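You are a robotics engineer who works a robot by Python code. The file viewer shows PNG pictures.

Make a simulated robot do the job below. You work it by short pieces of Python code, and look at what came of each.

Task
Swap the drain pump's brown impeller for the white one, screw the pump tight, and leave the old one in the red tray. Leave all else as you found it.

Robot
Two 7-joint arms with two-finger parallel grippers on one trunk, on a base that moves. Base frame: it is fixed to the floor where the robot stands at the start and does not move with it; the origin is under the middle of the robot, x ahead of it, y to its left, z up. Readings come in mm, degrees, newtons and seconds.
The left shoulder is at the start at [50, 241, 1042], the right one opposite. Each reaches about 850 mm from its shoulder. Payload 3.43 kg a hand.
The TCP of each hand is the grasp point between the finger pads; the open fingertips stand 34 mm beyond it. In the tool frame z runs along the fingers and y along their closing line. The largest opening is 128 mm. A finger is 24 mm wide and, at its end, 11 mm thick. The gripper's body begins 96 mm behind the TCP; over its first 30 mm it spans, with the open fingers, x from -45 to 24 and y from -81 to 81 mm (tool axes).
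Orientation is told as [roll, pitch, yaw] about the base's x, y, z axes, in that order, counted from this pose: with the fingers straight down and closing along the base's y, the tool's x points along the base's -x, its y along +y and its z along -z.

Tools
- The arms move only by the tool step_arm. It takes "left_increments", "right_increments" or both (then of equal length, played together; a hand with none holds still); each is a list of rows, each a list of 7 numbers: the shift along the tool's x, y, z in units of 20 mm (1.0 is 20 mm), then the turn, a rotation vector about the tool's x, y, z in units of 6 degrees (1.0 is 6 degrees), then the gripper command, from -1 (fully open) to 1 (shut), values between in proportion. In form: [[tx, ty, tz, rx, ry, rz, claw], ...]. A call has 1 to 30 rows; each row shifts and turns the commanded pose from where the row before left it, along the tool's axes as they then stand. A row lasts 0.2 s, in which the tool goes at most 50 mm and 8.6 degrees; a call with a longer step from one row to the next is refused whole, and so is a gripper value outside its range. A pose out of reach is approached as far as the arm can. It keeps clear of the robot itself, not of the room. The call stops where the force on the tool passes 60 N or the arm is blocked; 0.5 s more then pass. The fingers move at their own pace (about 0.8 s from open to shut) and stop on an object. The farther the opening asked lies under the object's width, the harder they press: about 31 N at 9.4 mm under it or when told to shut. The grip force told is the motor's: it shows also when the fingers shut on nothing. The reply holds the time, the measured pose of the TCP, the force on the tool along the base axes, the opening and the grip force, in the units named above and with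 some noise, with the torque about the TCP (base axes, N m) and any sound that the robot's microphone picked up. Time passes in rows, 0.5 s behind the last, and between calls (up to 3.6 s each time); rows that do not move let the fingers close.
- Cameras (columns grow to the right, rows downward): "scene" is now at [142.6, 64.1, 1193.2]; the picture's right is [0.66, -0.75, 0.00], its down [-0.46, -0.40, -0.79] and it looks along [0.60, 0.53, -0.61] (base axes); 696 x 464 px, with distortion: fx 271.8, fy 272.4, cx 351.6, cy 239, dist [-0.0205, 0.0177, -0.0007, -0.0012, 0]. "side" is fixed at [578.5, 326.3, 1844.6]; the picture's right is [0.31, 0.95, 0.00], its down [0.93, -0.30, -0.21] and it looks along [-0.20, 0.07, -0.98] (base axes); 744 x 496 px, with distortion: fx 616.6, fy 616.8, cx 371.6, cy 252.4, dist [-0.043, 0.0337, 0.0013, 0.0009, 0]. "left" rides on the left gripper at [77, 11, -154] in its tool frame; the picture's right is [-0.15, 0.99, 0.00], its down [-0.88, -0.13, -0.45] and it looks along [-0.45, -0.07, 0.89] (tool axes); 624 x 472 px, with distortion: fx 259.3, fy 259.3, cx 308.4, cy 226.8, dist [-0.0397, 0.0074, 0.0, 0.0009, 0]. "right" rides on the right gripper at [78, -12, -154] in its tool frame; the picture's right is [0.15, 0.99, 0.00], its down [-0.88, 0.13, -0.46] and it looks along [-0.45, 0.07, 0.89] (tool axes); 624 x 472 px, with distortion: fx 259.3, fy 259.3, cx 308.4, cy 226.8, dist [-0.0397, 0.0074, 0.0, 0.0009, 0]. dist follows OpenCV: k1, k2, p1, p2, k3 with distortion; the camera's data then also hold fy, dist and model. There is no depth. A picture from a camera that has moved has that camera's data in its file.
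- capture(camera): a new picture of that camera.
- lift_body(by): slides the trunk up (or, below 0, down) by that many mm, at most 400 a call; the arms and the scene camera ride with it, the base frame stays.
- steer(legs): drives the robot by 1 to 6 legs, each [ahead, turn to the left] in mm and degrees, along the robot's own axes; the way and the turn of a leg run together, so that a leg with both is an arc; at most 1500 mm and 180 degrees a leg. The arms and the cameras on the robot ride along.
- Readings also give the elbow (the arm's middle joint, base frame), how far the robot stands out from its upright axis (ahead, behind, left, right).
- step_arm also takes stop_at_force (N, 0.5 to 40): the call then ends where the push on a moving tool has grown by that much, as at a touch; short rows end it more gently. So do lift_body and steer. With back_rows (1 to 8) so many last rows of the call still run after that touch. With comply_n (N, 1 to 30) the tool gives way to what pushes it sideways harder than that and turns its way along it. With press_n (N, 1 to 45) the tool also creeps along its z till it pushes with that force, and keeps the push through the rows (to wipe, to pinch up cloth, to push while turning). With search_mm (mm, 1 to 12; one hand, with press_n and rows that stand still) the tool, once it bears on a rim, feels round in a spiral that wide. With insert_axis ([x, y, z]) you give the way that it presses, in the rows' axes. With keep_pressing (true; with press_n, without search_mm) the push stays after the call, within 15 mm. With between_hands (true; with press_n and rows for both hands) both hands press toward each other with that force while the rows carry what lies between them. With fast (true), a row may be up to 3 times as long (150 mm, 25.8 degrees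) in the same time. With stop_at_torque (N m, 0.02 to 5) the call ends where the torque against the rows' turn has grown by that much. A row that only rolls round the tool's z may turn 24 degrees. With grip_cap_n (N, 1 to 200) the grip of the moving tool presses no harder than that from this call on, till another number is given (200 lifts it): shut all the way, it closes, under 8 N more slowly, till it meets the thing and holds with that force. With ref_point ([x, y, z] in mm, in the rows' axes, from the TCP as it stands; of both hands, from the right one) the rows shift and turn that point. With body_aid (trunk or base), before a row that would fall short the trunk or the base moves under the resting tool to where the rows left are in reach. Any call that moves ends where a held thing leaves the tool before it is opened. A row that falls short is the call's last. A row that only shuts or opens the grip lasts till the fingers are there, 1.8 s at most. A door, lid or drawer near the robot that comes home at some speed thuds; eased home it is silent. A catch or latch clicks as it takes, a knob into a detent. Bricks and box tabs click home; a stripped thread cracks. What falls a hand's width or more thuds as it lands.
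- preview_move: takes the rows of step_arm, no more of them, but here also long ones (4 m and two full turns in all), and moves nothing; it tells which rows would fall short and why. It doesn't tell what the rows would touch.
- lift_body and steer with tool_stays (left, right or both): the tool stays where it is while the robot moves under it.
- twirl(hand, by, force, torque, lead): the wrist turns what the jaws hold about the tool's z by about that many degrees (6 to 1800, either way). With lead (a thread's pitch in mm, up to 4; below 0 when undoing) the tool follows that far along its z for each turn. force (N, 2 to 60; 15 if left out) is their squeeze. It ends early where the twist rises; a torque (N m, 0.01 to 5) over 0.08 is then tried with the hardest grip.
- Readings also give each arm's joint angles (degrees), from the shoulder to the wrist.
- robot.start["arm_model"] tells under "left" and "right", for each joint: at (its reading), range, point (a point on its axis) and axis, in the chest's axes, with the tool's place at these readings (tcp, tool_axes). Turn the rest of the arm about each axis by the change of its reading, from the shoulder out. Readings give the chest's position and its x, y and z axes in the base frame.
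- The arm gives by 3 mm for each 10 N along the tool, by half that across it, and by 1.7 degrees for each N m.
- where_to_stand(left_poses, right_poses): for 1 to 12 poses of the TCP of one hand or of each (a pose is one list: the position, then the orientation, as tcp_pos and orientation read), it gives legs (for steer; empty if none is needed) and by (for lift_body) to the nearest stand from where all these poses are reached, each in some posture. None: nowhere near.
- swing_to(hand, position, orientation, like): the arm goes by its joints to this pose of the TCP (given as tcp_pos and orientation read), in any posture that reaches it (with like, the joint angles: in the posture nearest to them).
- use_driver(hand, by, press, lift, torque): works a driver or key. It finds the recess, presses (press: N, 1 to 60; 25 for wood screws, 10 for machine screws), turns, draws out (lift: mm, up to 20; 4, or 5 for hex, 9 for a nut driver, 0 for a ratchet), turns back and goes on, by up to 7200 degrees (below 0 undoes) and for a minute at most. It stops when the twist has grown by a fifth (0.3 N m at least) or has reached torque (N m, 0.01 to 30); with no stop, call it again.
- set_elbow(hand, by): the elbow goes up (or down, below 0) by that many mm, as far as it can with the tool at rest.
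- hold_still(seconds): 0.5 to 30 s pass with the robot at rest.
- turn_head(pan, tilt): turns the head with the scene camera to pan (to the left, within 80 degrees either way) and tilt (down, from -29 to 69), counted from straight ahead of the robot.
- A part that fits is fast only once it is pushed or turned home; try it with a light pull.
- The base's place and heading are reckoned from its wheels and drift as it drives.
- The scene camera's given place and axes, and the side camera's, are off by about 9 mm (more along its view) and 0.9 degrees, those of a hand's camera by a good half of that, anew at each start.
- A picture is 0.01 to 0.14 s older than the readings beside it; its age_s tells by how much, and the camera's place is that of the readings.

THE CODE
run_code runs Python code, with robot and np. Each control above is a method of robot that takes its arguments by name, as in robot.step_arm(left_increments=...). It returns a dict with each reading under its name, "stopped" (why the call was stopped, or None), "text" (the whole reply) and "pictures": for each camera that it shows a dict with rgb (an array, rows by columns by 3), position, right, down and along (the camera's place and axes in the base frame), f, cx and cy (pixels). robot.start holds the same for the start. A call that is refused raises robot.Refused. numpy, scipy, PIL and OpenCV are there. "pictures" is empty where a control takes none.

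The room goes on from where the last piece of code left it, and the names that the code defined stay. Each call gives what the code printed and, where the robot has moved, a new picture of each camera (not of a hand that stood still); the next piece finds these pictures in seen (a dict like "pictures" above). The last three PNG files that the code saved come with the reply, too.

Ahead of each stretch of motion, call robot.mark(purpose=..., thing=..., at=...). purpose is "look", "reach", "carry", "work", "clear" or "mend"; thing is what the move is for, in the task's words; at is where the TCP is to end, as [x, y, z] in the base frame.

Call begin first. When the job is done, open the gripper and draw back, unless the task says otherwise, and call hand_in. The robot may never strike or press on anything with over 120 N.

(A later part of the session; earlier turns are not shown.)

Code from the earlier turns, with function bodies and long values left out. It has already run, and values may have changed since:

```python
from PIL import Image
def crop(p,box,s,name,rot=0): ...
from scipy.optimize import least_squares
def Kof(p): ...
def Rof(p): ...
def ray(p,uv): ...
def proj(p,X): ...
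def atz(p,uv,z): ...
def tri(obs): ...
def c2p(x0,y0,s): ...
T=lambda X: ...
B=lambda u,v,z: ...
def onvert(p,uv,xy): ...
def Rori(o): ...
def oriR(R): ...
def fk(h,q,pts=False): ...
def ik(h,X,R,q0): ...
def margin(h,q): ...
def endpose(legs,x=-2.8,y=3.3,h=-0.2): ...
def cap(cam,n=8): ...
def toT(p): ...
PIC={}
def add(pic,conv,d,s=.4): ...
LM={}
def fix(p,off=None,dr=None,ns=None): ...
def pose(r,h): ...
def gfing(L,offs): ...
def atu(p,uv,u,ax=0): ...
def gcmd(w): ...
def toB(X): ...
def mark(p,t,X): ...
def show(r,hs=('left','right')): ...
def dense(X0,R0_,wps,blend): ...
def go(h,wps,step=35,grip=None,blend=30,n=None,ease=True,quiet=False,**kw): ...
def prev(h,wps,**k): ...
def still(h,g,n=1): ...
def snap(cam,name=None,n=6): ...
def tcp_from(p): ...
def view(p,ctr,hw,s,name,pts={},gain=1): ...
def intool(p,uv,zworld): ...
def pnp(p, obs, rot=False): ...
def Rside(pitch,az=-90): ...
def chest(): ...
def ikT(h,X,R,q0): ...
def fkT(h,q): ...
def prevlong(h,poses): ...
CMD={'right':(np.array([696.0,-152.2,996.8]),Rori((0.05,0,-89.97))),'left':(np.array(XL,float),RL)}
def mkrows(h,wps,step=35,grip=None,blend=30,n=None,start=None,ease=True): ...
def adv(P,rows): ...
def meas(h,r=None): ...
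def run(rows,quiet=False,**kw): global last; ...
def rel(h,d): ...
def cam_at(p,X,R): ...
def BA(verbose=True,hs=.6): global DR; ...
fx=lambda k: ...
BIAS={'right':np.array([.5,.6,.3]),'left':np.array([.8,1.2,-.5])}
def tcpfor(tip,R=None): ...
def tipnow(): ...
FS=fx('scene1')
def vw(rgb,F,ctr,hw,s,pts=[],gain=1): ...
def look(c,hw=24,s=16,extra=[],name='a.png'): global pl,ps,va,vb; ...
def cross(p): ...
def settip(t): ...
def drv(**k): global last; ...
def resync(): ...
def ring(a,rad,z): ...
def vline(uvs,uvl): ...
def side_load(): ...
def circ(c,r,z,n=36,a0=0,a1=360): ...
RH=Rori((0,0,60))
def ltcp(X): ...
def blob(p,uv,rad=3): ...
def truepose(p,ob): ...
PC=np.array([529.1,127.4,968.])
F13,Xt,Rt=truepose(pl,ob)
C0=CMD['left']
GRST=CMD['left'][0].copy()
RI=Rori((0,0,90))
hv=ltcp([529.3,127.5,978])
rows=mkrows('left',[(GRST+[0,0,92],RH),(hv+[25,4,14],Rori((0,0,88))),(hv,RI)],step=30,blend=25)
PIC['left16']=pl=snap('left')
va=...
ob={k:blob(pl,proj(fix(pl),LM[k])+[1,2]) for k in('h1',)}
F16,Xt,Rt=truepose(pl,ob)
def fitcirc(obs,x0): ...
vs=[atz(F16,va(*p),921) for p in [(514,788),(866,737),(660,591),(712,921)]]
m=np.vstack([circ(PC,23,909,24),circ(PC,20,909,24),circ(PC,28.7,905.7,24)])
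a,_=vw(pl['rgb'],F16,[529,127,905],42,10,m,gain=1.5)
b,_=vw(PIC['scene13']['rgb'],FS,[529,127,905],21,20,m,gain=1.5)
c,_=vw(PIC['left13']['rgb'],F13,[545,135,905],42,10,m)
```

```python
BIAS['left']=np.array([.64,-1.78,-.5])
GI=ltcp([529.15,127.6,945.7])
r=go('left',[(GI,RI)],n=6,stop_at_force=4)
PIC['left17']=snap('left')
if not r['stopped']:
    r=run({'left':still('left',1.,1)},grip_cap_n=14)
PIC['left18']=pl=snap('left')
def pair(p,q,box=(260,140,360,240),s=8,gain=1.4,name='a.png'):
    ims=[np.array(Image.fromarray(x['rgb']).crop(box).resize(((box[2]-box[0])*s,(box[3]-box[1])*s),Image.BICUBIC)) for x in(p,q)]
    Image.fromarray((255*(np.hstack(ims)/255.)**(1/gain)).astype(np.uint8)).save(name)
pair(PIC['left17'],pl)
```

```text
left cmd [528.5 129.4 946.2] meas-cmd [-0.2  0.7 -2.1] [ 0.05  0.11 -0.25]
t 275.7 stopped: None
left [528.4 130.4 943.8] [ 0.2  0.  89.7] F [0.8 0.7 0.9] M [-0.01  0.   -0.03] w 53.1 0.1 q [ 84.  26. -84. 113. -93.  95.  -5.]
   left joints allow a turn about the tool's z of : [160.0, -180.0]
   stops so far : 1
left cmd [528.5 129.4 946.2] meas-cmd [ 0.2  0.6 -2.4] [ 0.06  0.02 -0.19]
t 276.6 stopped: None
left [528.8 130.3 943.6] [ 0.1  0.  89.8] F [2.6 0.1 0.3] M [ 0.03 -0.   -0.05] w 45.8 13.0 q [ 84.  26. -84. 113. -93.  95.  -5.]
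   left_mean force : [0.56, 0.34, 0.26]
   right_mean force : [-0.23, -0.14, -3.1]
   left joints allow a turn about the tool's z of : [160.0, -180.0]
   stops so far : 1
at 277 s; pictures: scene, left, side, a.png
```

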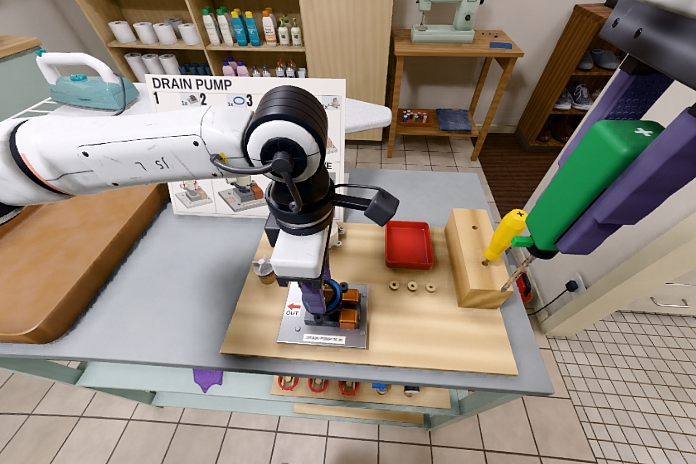

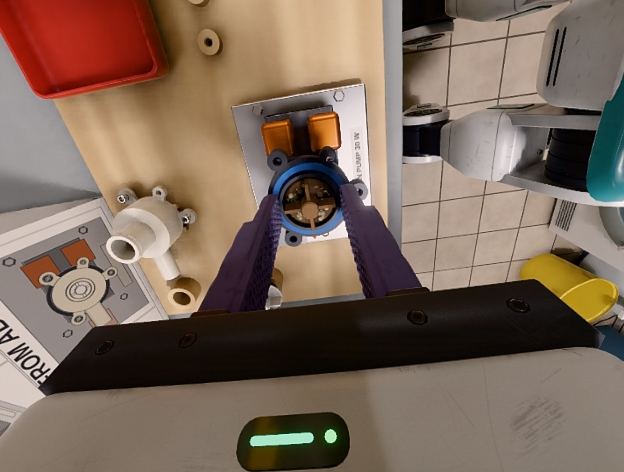

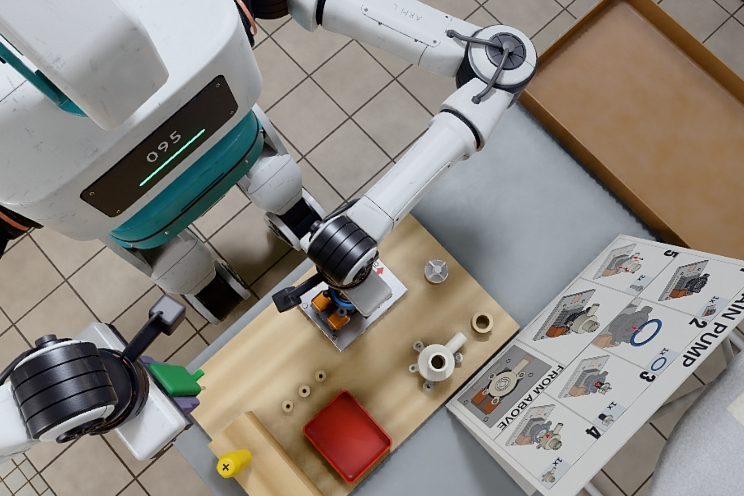

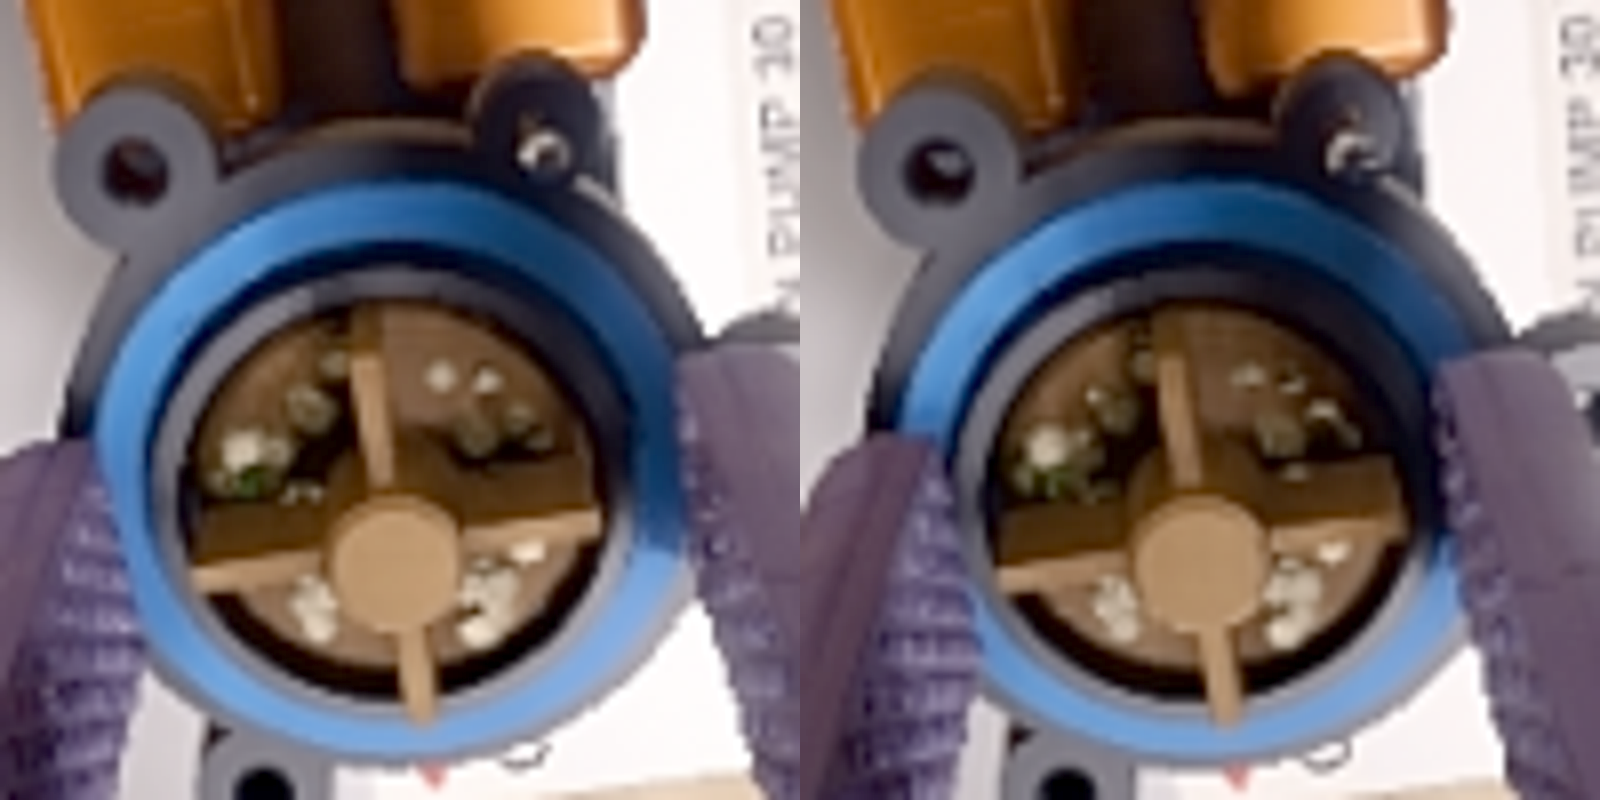

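```python
v=c2p(260,140,8)
ob={'h1':blob(PIC['left17'],proj(fix(PIC['left17']),LM['h1'])+[1,2]),'bossR':np.array(v(136,170)),'pin':np.array(v(545,151)),'bossB':np.array(v(265,790))}
truepose(PIC['left17'],ob)
GI=GI+[0,0,3]
mark('mend','brown impeller',GI)
run({'left':still('left',gcmd(50),1)+mkrows('left',[(GI,RI)],n=2,grip=gcmd(50))},quiet=True)
r=run({'left':still('left',1.,1)},grip_cap_n=14)
PIC['left18']=pl=snap('left'); pair(PIC['left17'],pl)
```

```text
pnp [ 0.06 -1.2   1.11 -0.11 -0.09 -0.16] 0.08 TCP [528.75 128.29 945.31] [-0.07  0.02 89.64] minus cmd [ 0.24 -1.09 -0.89]
left cmd [528.5 129.4 949.2] meas-cmd [ 0.6 -0.1 -1.8] [ 0.1  -0.17  0.11]
left cmd [528.5 129.4 949.2] meas-cmd [ 0.7 -0.2 -1.9] [ 0.1 -0.1  0.1]
t 278.9 stopped: None
left [528.4 128.5 947.2] [ 0.1  0.  90. ] F [1.7 0.6 0.2] M [ 0.01 -0.02 -0.01] w 46.0 12.9 q [ 85.  26. -84. 113. -93.  96.  -5.]
   left_mean force : [-0.19, -0.12, -0.11]
   right_mean force : [0.09, 0.03, -2.8]
   left joints allow a turn about the tool's z of : [160.0, -180.0]
   stops so far : 1
at 279 s; pictures: scene, left, side, a.png
```

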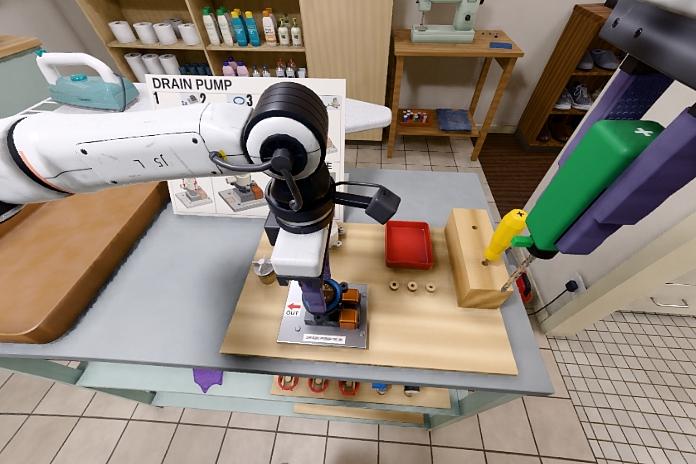

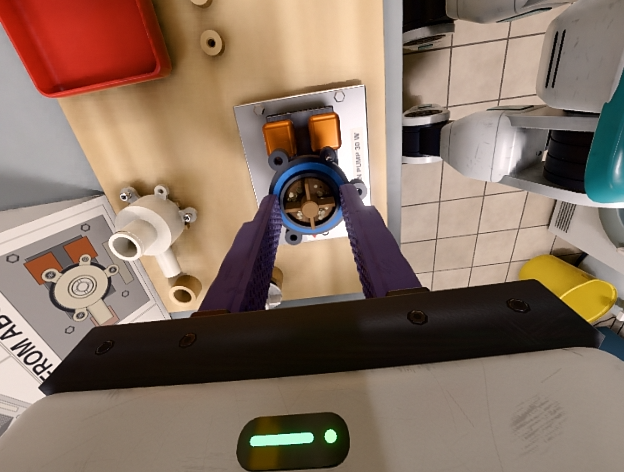

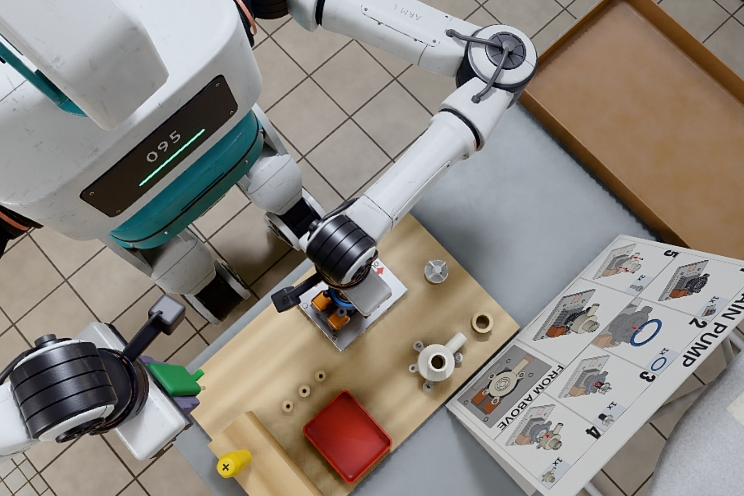

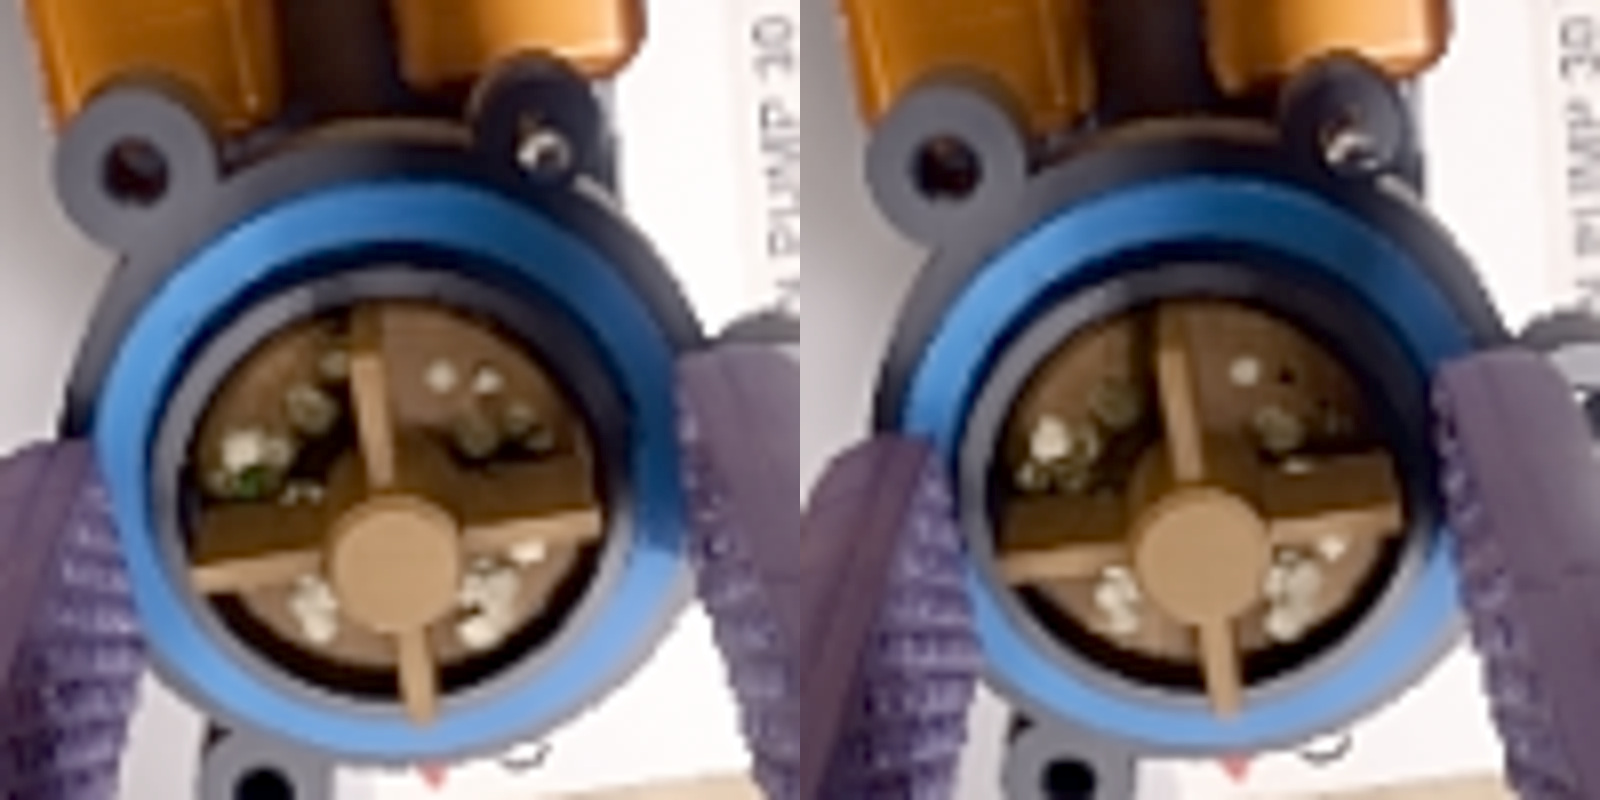

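```python
crop(PIC['left13'],(500,0,624,100),12,'a.png')
ps=snap('scene'); Xt=CMD['left'][0]+[.24,-1.1,-.9]
m=np.vstack([circ(PC,23,909,24),[Xt+[-34,12,-34],Xt+[-34,-12,-34],Xt+[-23,-12,-34],Xt+[23,-12,-34]]])
a,vb=vw(ps['rgb'],FS,[520,127,915],24,18,m,gain=1.8); b,vc=vw(PIC['scene13']['rgb'],FS,[520,127,915],24,18,gain=1.8)
Image.fromarray(np.hstack([a,b])).save('b.png')
```

```text
at 279 s; pictures: a.png, b.png
```

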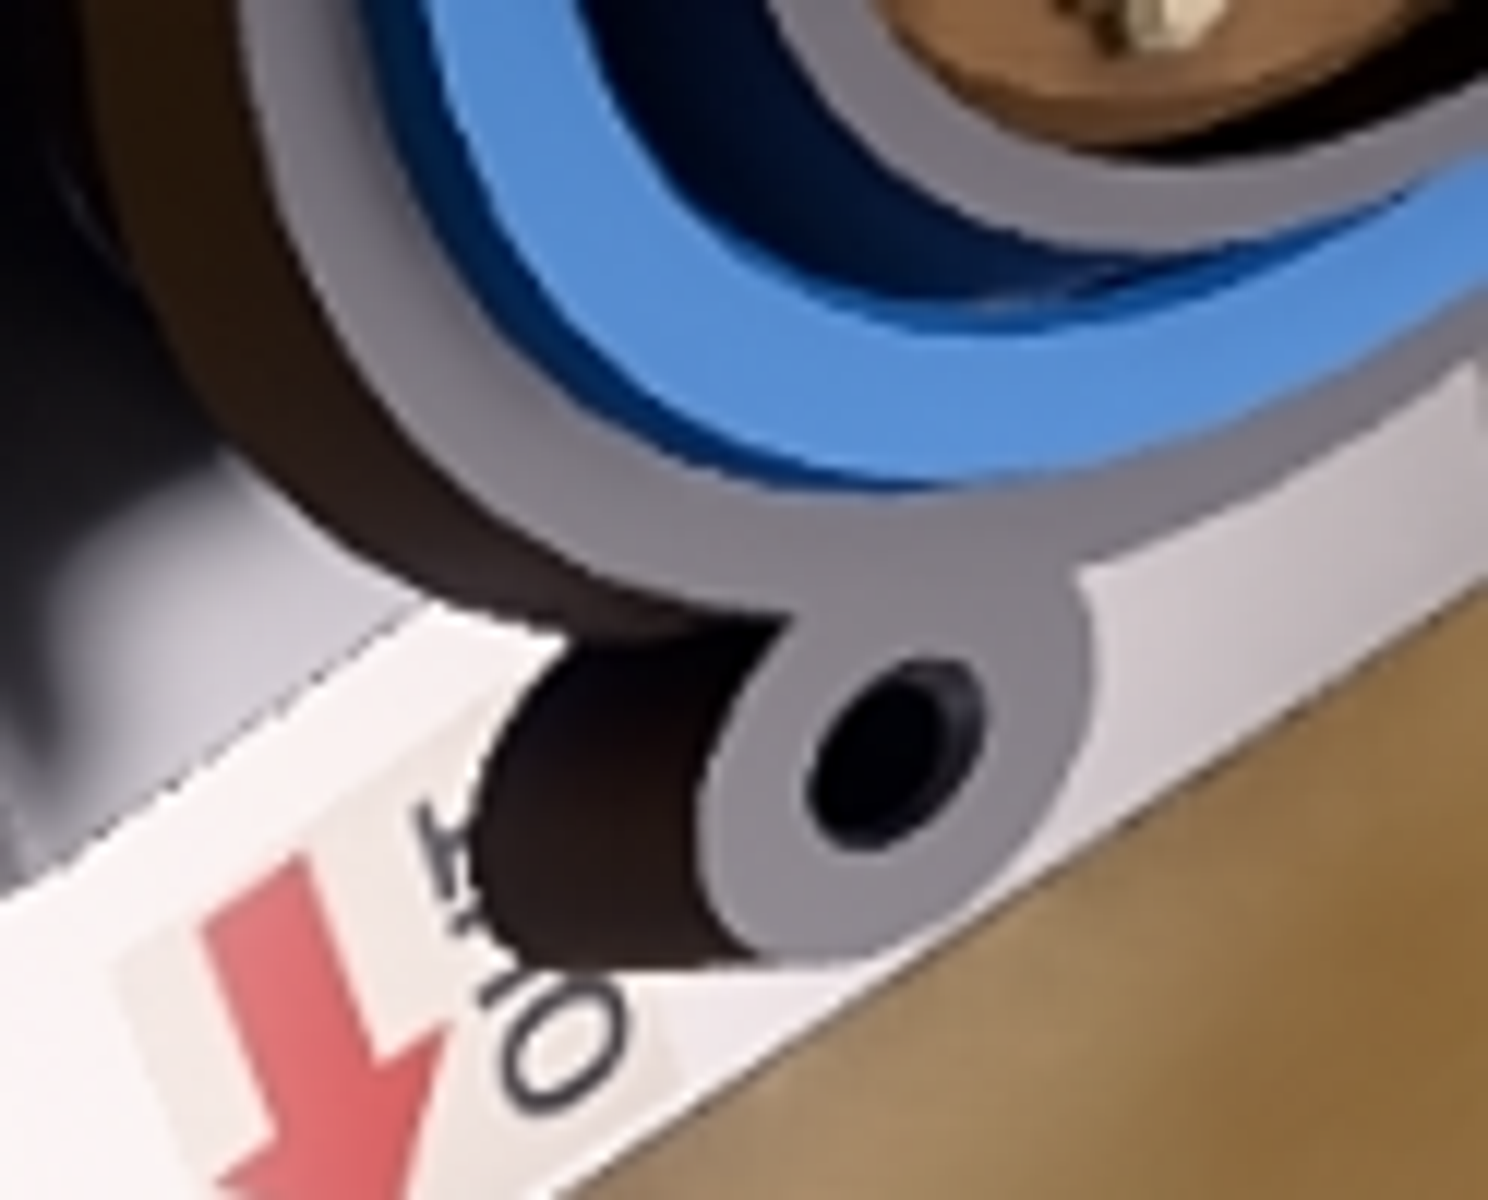

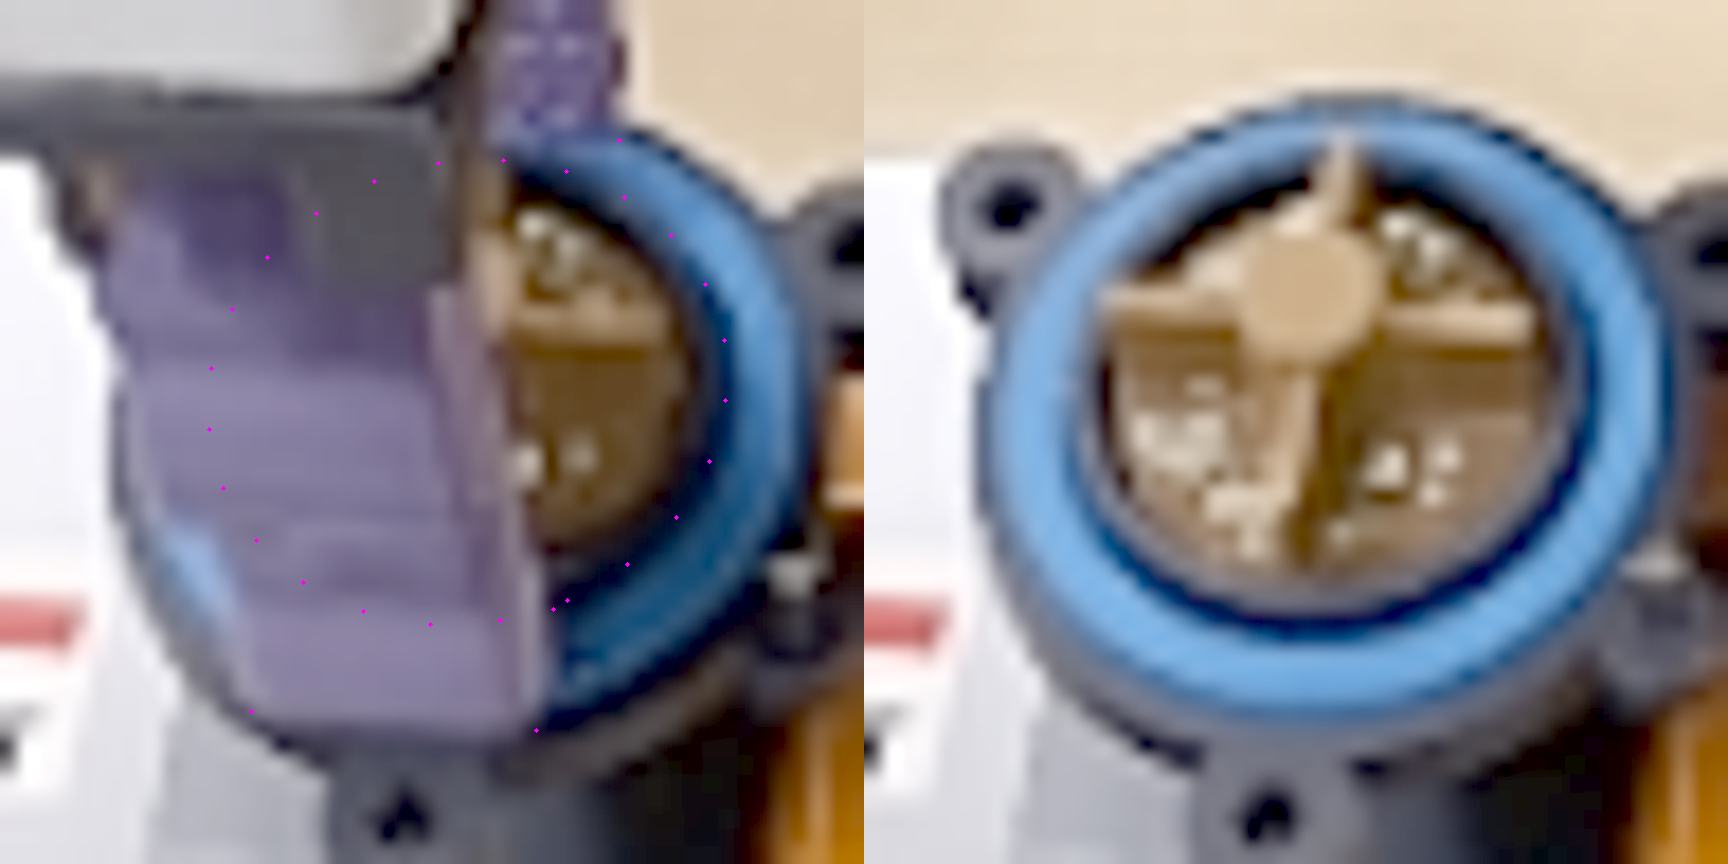

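```python
v13=c2p(500,0,12); v17=c2p(260,140,8)
E={'flange':[v13(*p) for p in[(238,20),(275,200),(370,400),(520,540),(700,605),(1150,545),(1300,470),(1440,378)]],
'sealo':[v13(*p) for p in[(428,20),(490,200),(640,385),(800,462),(960,482),(1150,450),(1300,385),(1450,292)]],
'seali':[v13(*p) for p in[(577,20),(650,160),(780,280),(980,340),(1150,312),(1300,255)]],
'colo':[v13(*p) for p in[(773,20),(830,115),(950,210),(1150,257),(1300,228),(1450,168)]],
'coli':[v13(*p) for p in[(882,20),(950,100),(1050,152),(1180,168),(1330,142),(1460,85)]]}
def f(x):
    F=dict(F13); F['position']=F13['position']+[x[0],x[1],0]; out=[]
    for k,z,r_ in [('flange',903.4,x[2]),('sealo',x[3],x[4]),('seali',x[3],x[5]),('colo',x[6],x[7]),('coli',x[6],x[8])]:
        out+=[np.linalg.norm(atz(F,uv,z)[:2]-PC[:2])-r_ for uv in E[k]]
    out+=list(2*(atz(F,v13(895,753),903.4)[:2]-[548.1,160.3])); out.append(x[7]-23.2)
    return out
s=least_squares(f,[0,0,33,906,29,24,912,23,20]); print(s.x,np.abs(s.fun).max())
```

```text
[ -0.62  -0.29  33.03 906.29  28.99  24.56 911.26  23.12  20.7 ] 0.3260428152961623
at 279 s; pictures: none, as the robot has not moved
```

```python
r=robot.hold_still(seconds=1.0); last=r; show(r,['left'])
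pl=snap('left'); pair(PIC['left18'],pl,gain=2)
```

```text
t 279.9 stopped: None
left [528.4 128.5 947.2] [ 0.1  0.  90. ] F [-0.4  0.2 -0.4] M [-0.01  0.04  0.  ] w 46.0 12.8 q [ 85.  26. -84. 113. -93.  96.  -5.]
   left_mean force : [-0.64, 0.0, 0.13]
   right_mean force : [0.15, 0.13, -3.24]
   stops so far : 1
at 280 s; pictures: scene, side, a.png
```

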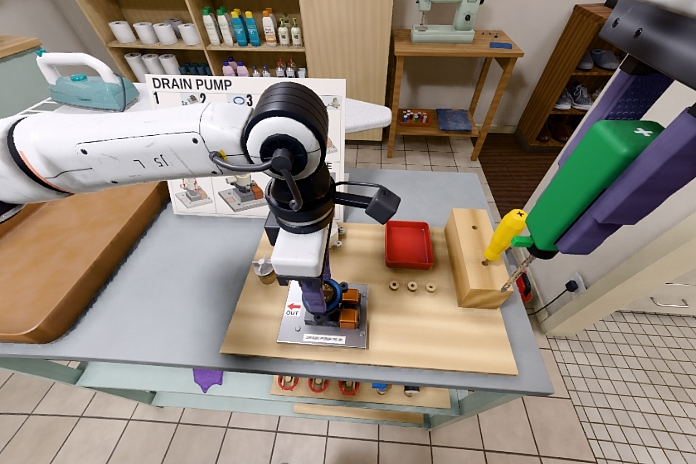

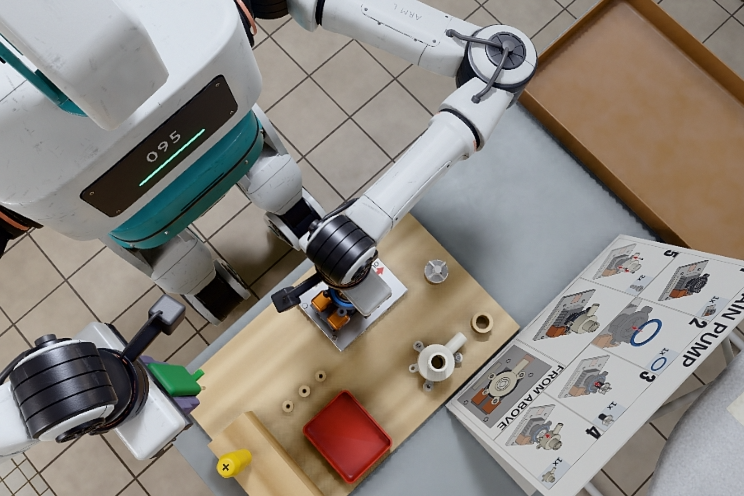

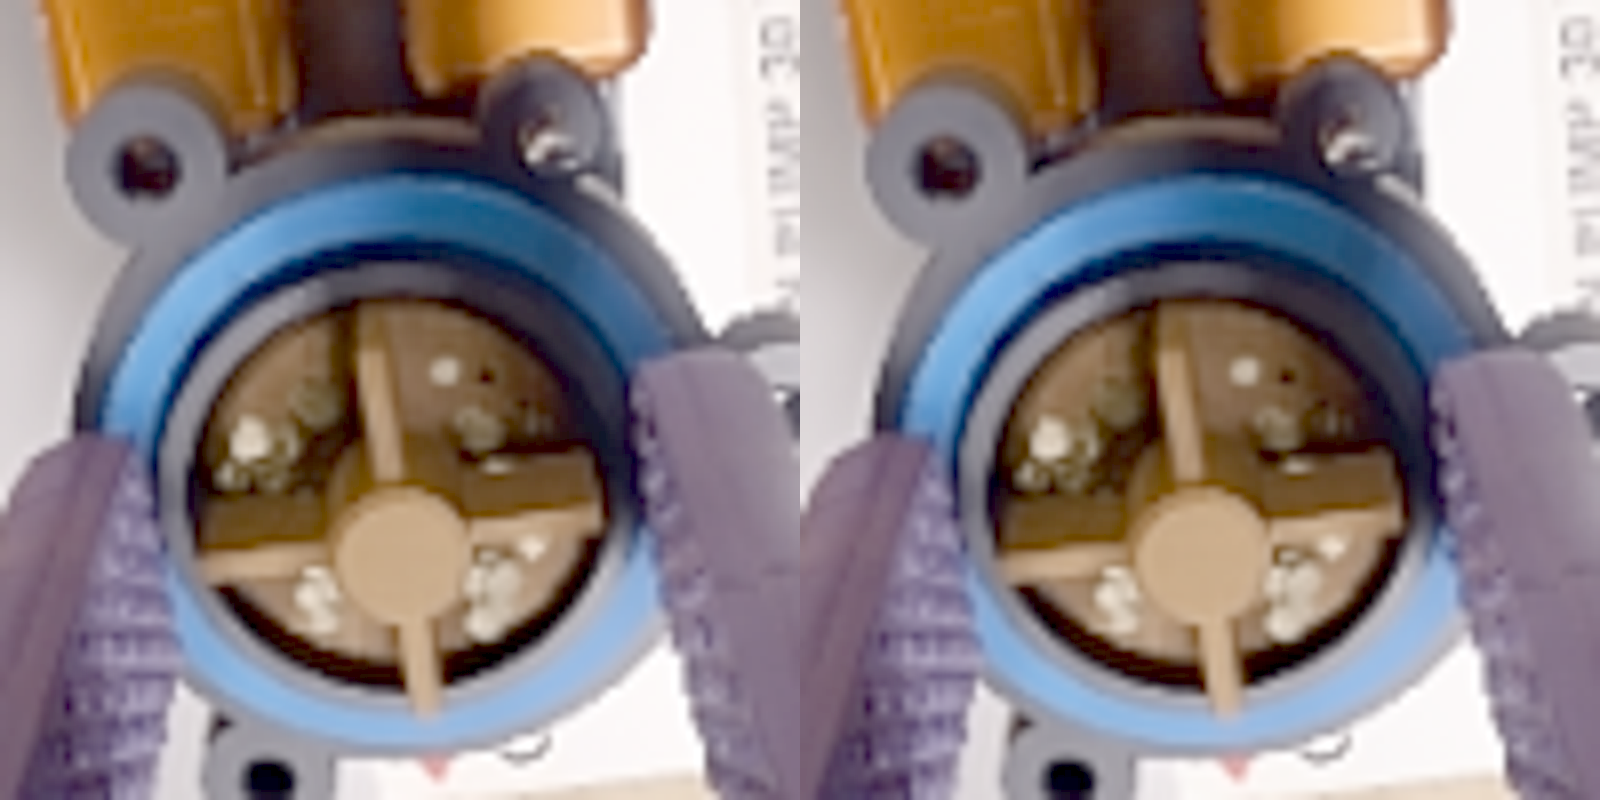

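```python
mark('mend','brown impeller',GI+[0,-.6,3])
rows=still('left',gcmd(50),1)+mkrows('left',[(GI+[0,-.6,7],RI)],n=3,grip=gcmd(50))+still('left',gcmd(41),1)
r=run({'left':rows})
C0=CMD['left']
if r['left_grip_width']<43.5:
    r=go('left',[(rel('left',(0,0,-8)),RI)],n=10,ease=False,stop_at_force=2.5)
    print(meas('left')[0])
```

```text
left cmd [528.5 128.8 956.2] meas-cmd [ 0.3  1.3 -1. ] [ 0.17 -0.05  0.1 ]
t 281.9 stopped: None
left [528.5 129.4 955.5] [ 0.1 -0.1 90. ] F [-0.9  0.4 -0.4] M [-0.    0.02  0.01] w 40.6 0.2 q [ 85.  26. -83. 113. -92.  96.  -5.]
   left joints allow a turn about the tool's z of : [160.0, -180.0]
   stops so far : 1
t 284.6 stopped: stopped in row 10 (left hand): the force on the tool changed by as much as was asked; the commanded pose now lies on the row's line, as far along as the tool got
left [529.3 131.4 948.7] [ 0.1 -0.1 90. ] F [-0.9  0.3  0.2] M [ 0.01  0.   -0.01] w 40.6 0.1 q [ 85.  26. -84. 113. -93.  96.  -5.]
   left joints allow a turn about the tool's z of : [160.0, -180.0]
   stops so far : 1
   stopped in row 10 (left hand) : the force on the tool changed by as much as was asked; the commanded pose now lies on the row's line, as far along as the tool got
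[529.05 130.2  947.84]
at 285 s; pictures: scene, left, side
```

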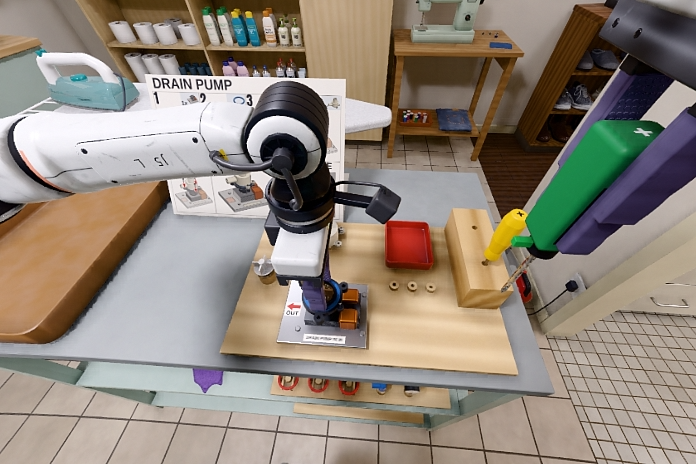

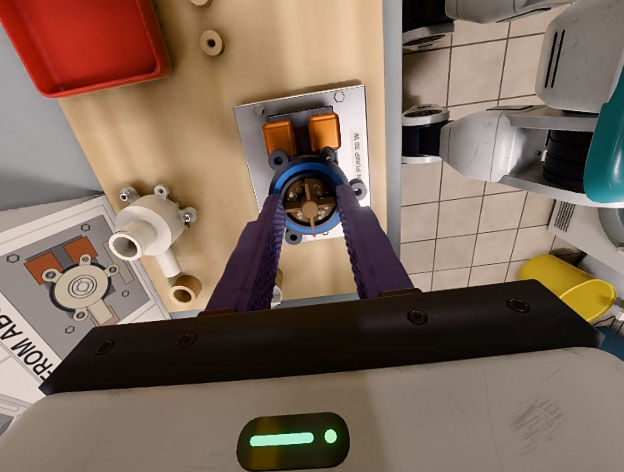

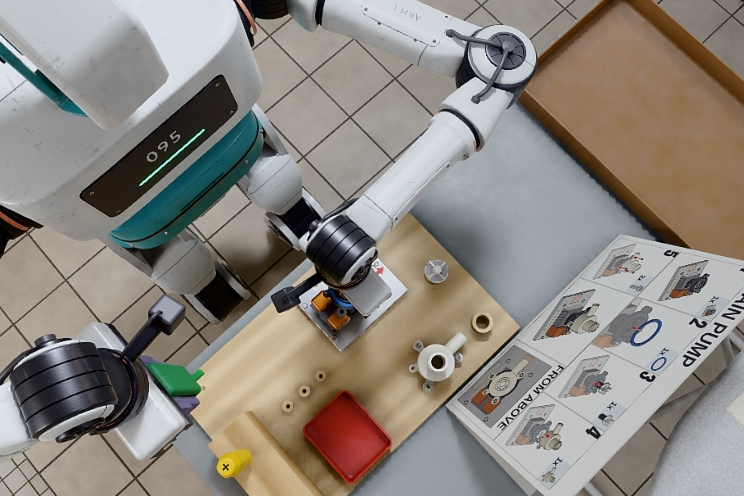

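```python
CMD['left']=(np.r_[C0[0][:2],949.6],RI); GI=rel('left',(0,0,.8))
mark('reach','brown impeller',GI)
r=run({'left':mkrows('left',[(GI,RI)],n=1)+still('left',1.,1)},grip_cap_n=16)
PIC['left19']=snap('left')
if 33<r['left_grip_width']<39.5:
    mark('carry','brown impeller',GI+[0,0,58])
    r=go('left',[(GI+[0,0,58],RI)],n=12,stop_at_force=14)
PIC['left20']=pl=snap('left'); pair(PIC['left19'],pl,box=(260,130,360,240),s=8)
PIC['scene20']=ps=snap('scene'); a,vb=vw(ps['rgb'],FS,[529,127,940],36,12,gain=1.8); Image.fromarray(a).save('b.png')
```

```text
left cmd [528.5 128.8 950.4] meas-cmd [-0.6  0.5 -1.6] [ 0.2  -0.04  0.13]
t 285.4 stopped: None
left [528.2 128.5 948.8] [ 0.1 -0.1 90. ] F [-0.6  0.1  1. ] M [0.02 0.02 0.03] w 36.5 14.0 q [ 85.  26. -84. 113. -93.  96.  -5.]
   left joints allow a turn about the tool's z of : [160.0, -180.0]
   stops so far : 1
t 286.9 stopped: stopped in row 6 (left hand): the held thing left the tool; the commanded pose is now the measured one
left [527.7 128.1 973.3] [ 0.  -0.1 90. ] F [ 0.6 -0.1 -0.5] M [0.   0.   0.03] w 31.7 0.0 q [ 87.  26. -81. 113. -90.  98.  -4.]
   left joints allow a turn about the tool's z of : [160.0, -170.0]
   stops so far : 1
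   stopped in row 6 (left hand) : the held thing left the tool; the commanded pose is now the measured one
at 288 s; pictures: scene, left, side, a.png, b.png
```

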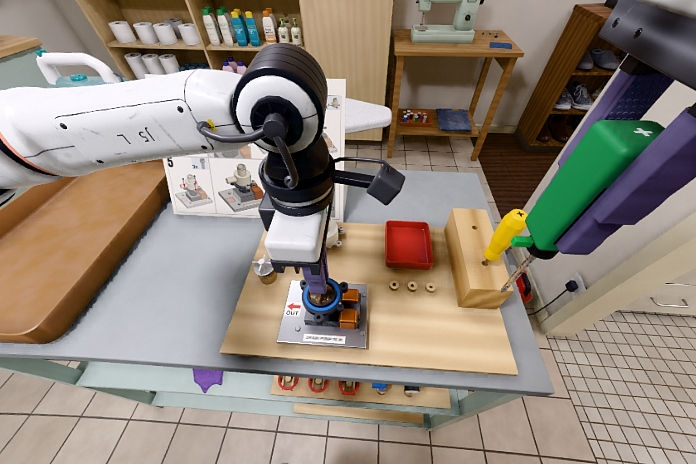

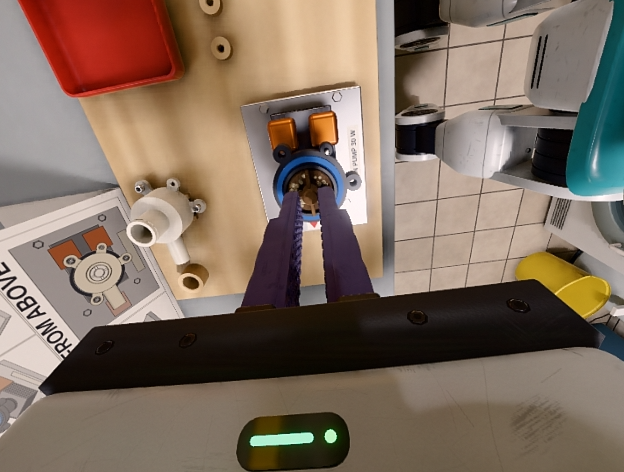

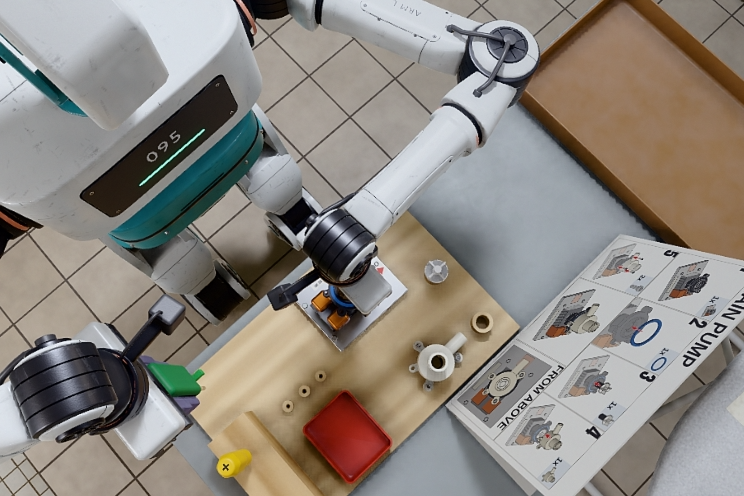

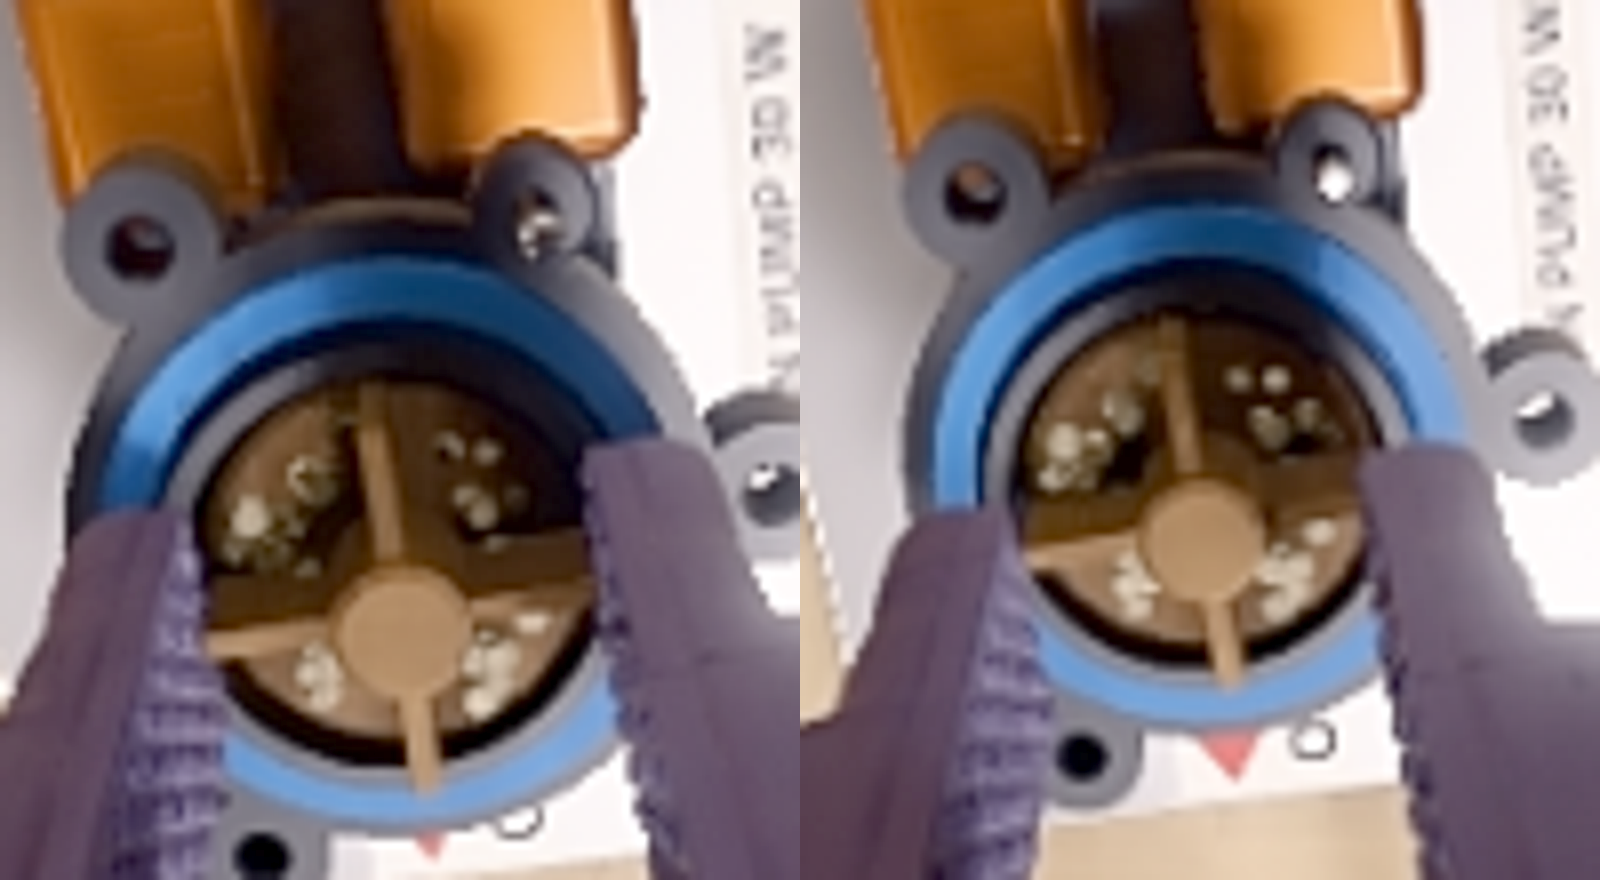

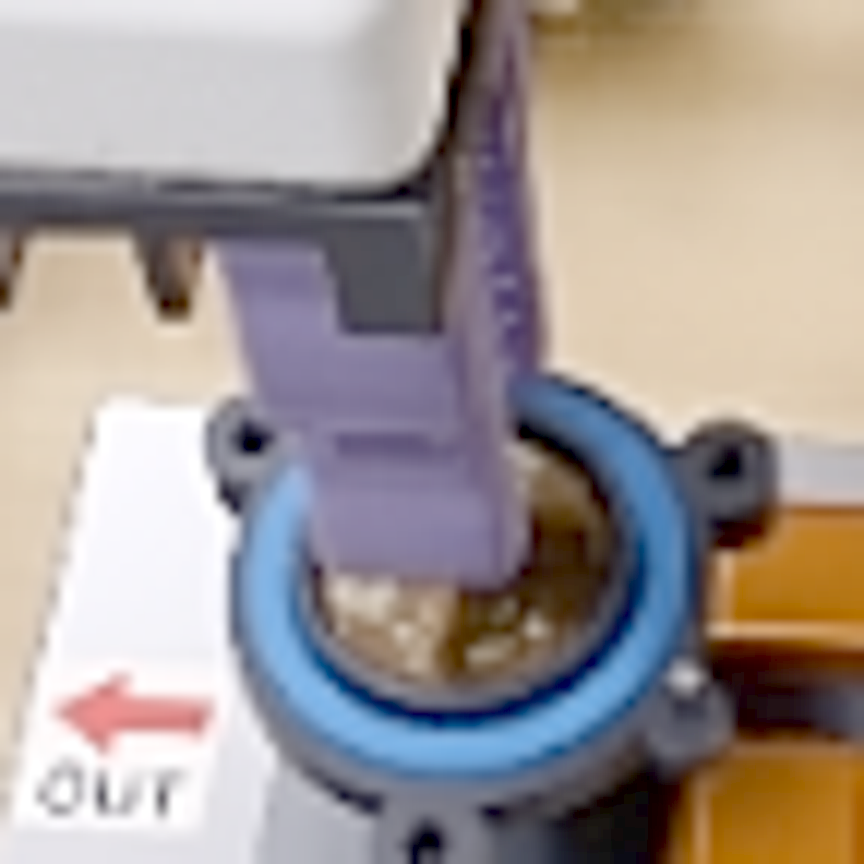

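```python
v=c2p(260,130,8)
ob={'h1':blob(pl,proj(fix(pl),LM['h1'])+[1,2]),'bossR':np.array(v(975-800,191)),'pin':np.array(v(1333-800,178)),'bossB':np.array(v(1083-800,756)),'bossF':np.array(v(1541-800,417))}
F,Xt,Rt=truepose(pl,ob)
p=PIC['left19']; ob={'h1':blob(p,proj(fix(p),LM['h1'])+[1,2]),'bossR':np.array(v(141,245)),'pin':np.array(v(538,230)),'bossB':np.array(v(264,858)),'bossF':np.array(v(776,492))}
F,Xg,Rg=truepose(p,ob)
d=Xg-Xt; d[2]=948.8-CMD['left'][0][2]; print(d,Xg-Xt)
GI=rel('left',d+[0,-.3,0]); RI2=CMD['left'][1]
mark('mend','brown impeller',GI)
run({'left':still('left',gcmd(42),1)},grip_cap_n=200)
C0=CMD['left']
r=go('left',[(GI+[0,0,3],None),(GI+[0,0,-2],None)],n=9,stop_at_force=2.5); print(meas('left')[0])
pl=snap('left'); pair(PIC['left19'],pl,box=(260,130,360,240),s=8)
```

```text
pnp [-0.98 -3.27  0.74 -0.17  0.14 -0.07] 0.25 TCP [529.05 127.37 974.22] [-0.14 -0.05 90.02] minus cmd [ 0.03 -2.19  0.69]
pnp [-0.34 -1.58  0.73 -0.29 -0.22 -0.28] 0.19 TCP [528.15 127.68 949.14] [-0.4  -0.01 89.98] minus cmd [ -0.87  -1.88 -24.38]
[ -0.9    0.31 -24.72] [ -0.9    0.31 -25.08]
left cmd [529.  129.6 973.5] meas-cmd [-0.1 -1.5 -0.9] [0.02 0.06 0.07]
t 288.4 stopped: None
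left [528.1 127.9 973.1] [ 0.1 -0.1 90. ] F [-0.   0.2  1.2] M [0.05 0.01 0.01] w 41.6 0.1 q [ 87.  26. -82. 113. -90.  98.  -4.]
   left_mean force : [0.01, -0.16, -0.03]
   right_mean force : [0.0, 0.02, -3.05]
   left joints allow a turn about the tool's z of : [160.0, -170.0]
   stops so far : 1
t 291.0 stopped: stopped in row 9 (left hand): the force on the tool changed by as much as was asked; the commanded pose now lies on the row's line, as far along as the tool got
left [527.9 129.4 946.8] [ 0.1 -0.1 90. ] F [-0.3  0.7  0.2] M [ 0.04  0.01 -0.01] w 41.6 0.0 q [ 84.  26. -84. 114. -93.  96.  -4.]
   left joints allow a turn about the tool's z of : [160.0, -180.0]
   stops so far : 1
   stopped in row 9 (left hand) : the force on the tool changed by as much as was asked; the commanded pose now lies on the row's line, as far along as the tool got
[527.98 129.03 947.13]
at 291 s; pictures: scene, left, side, a.png
```

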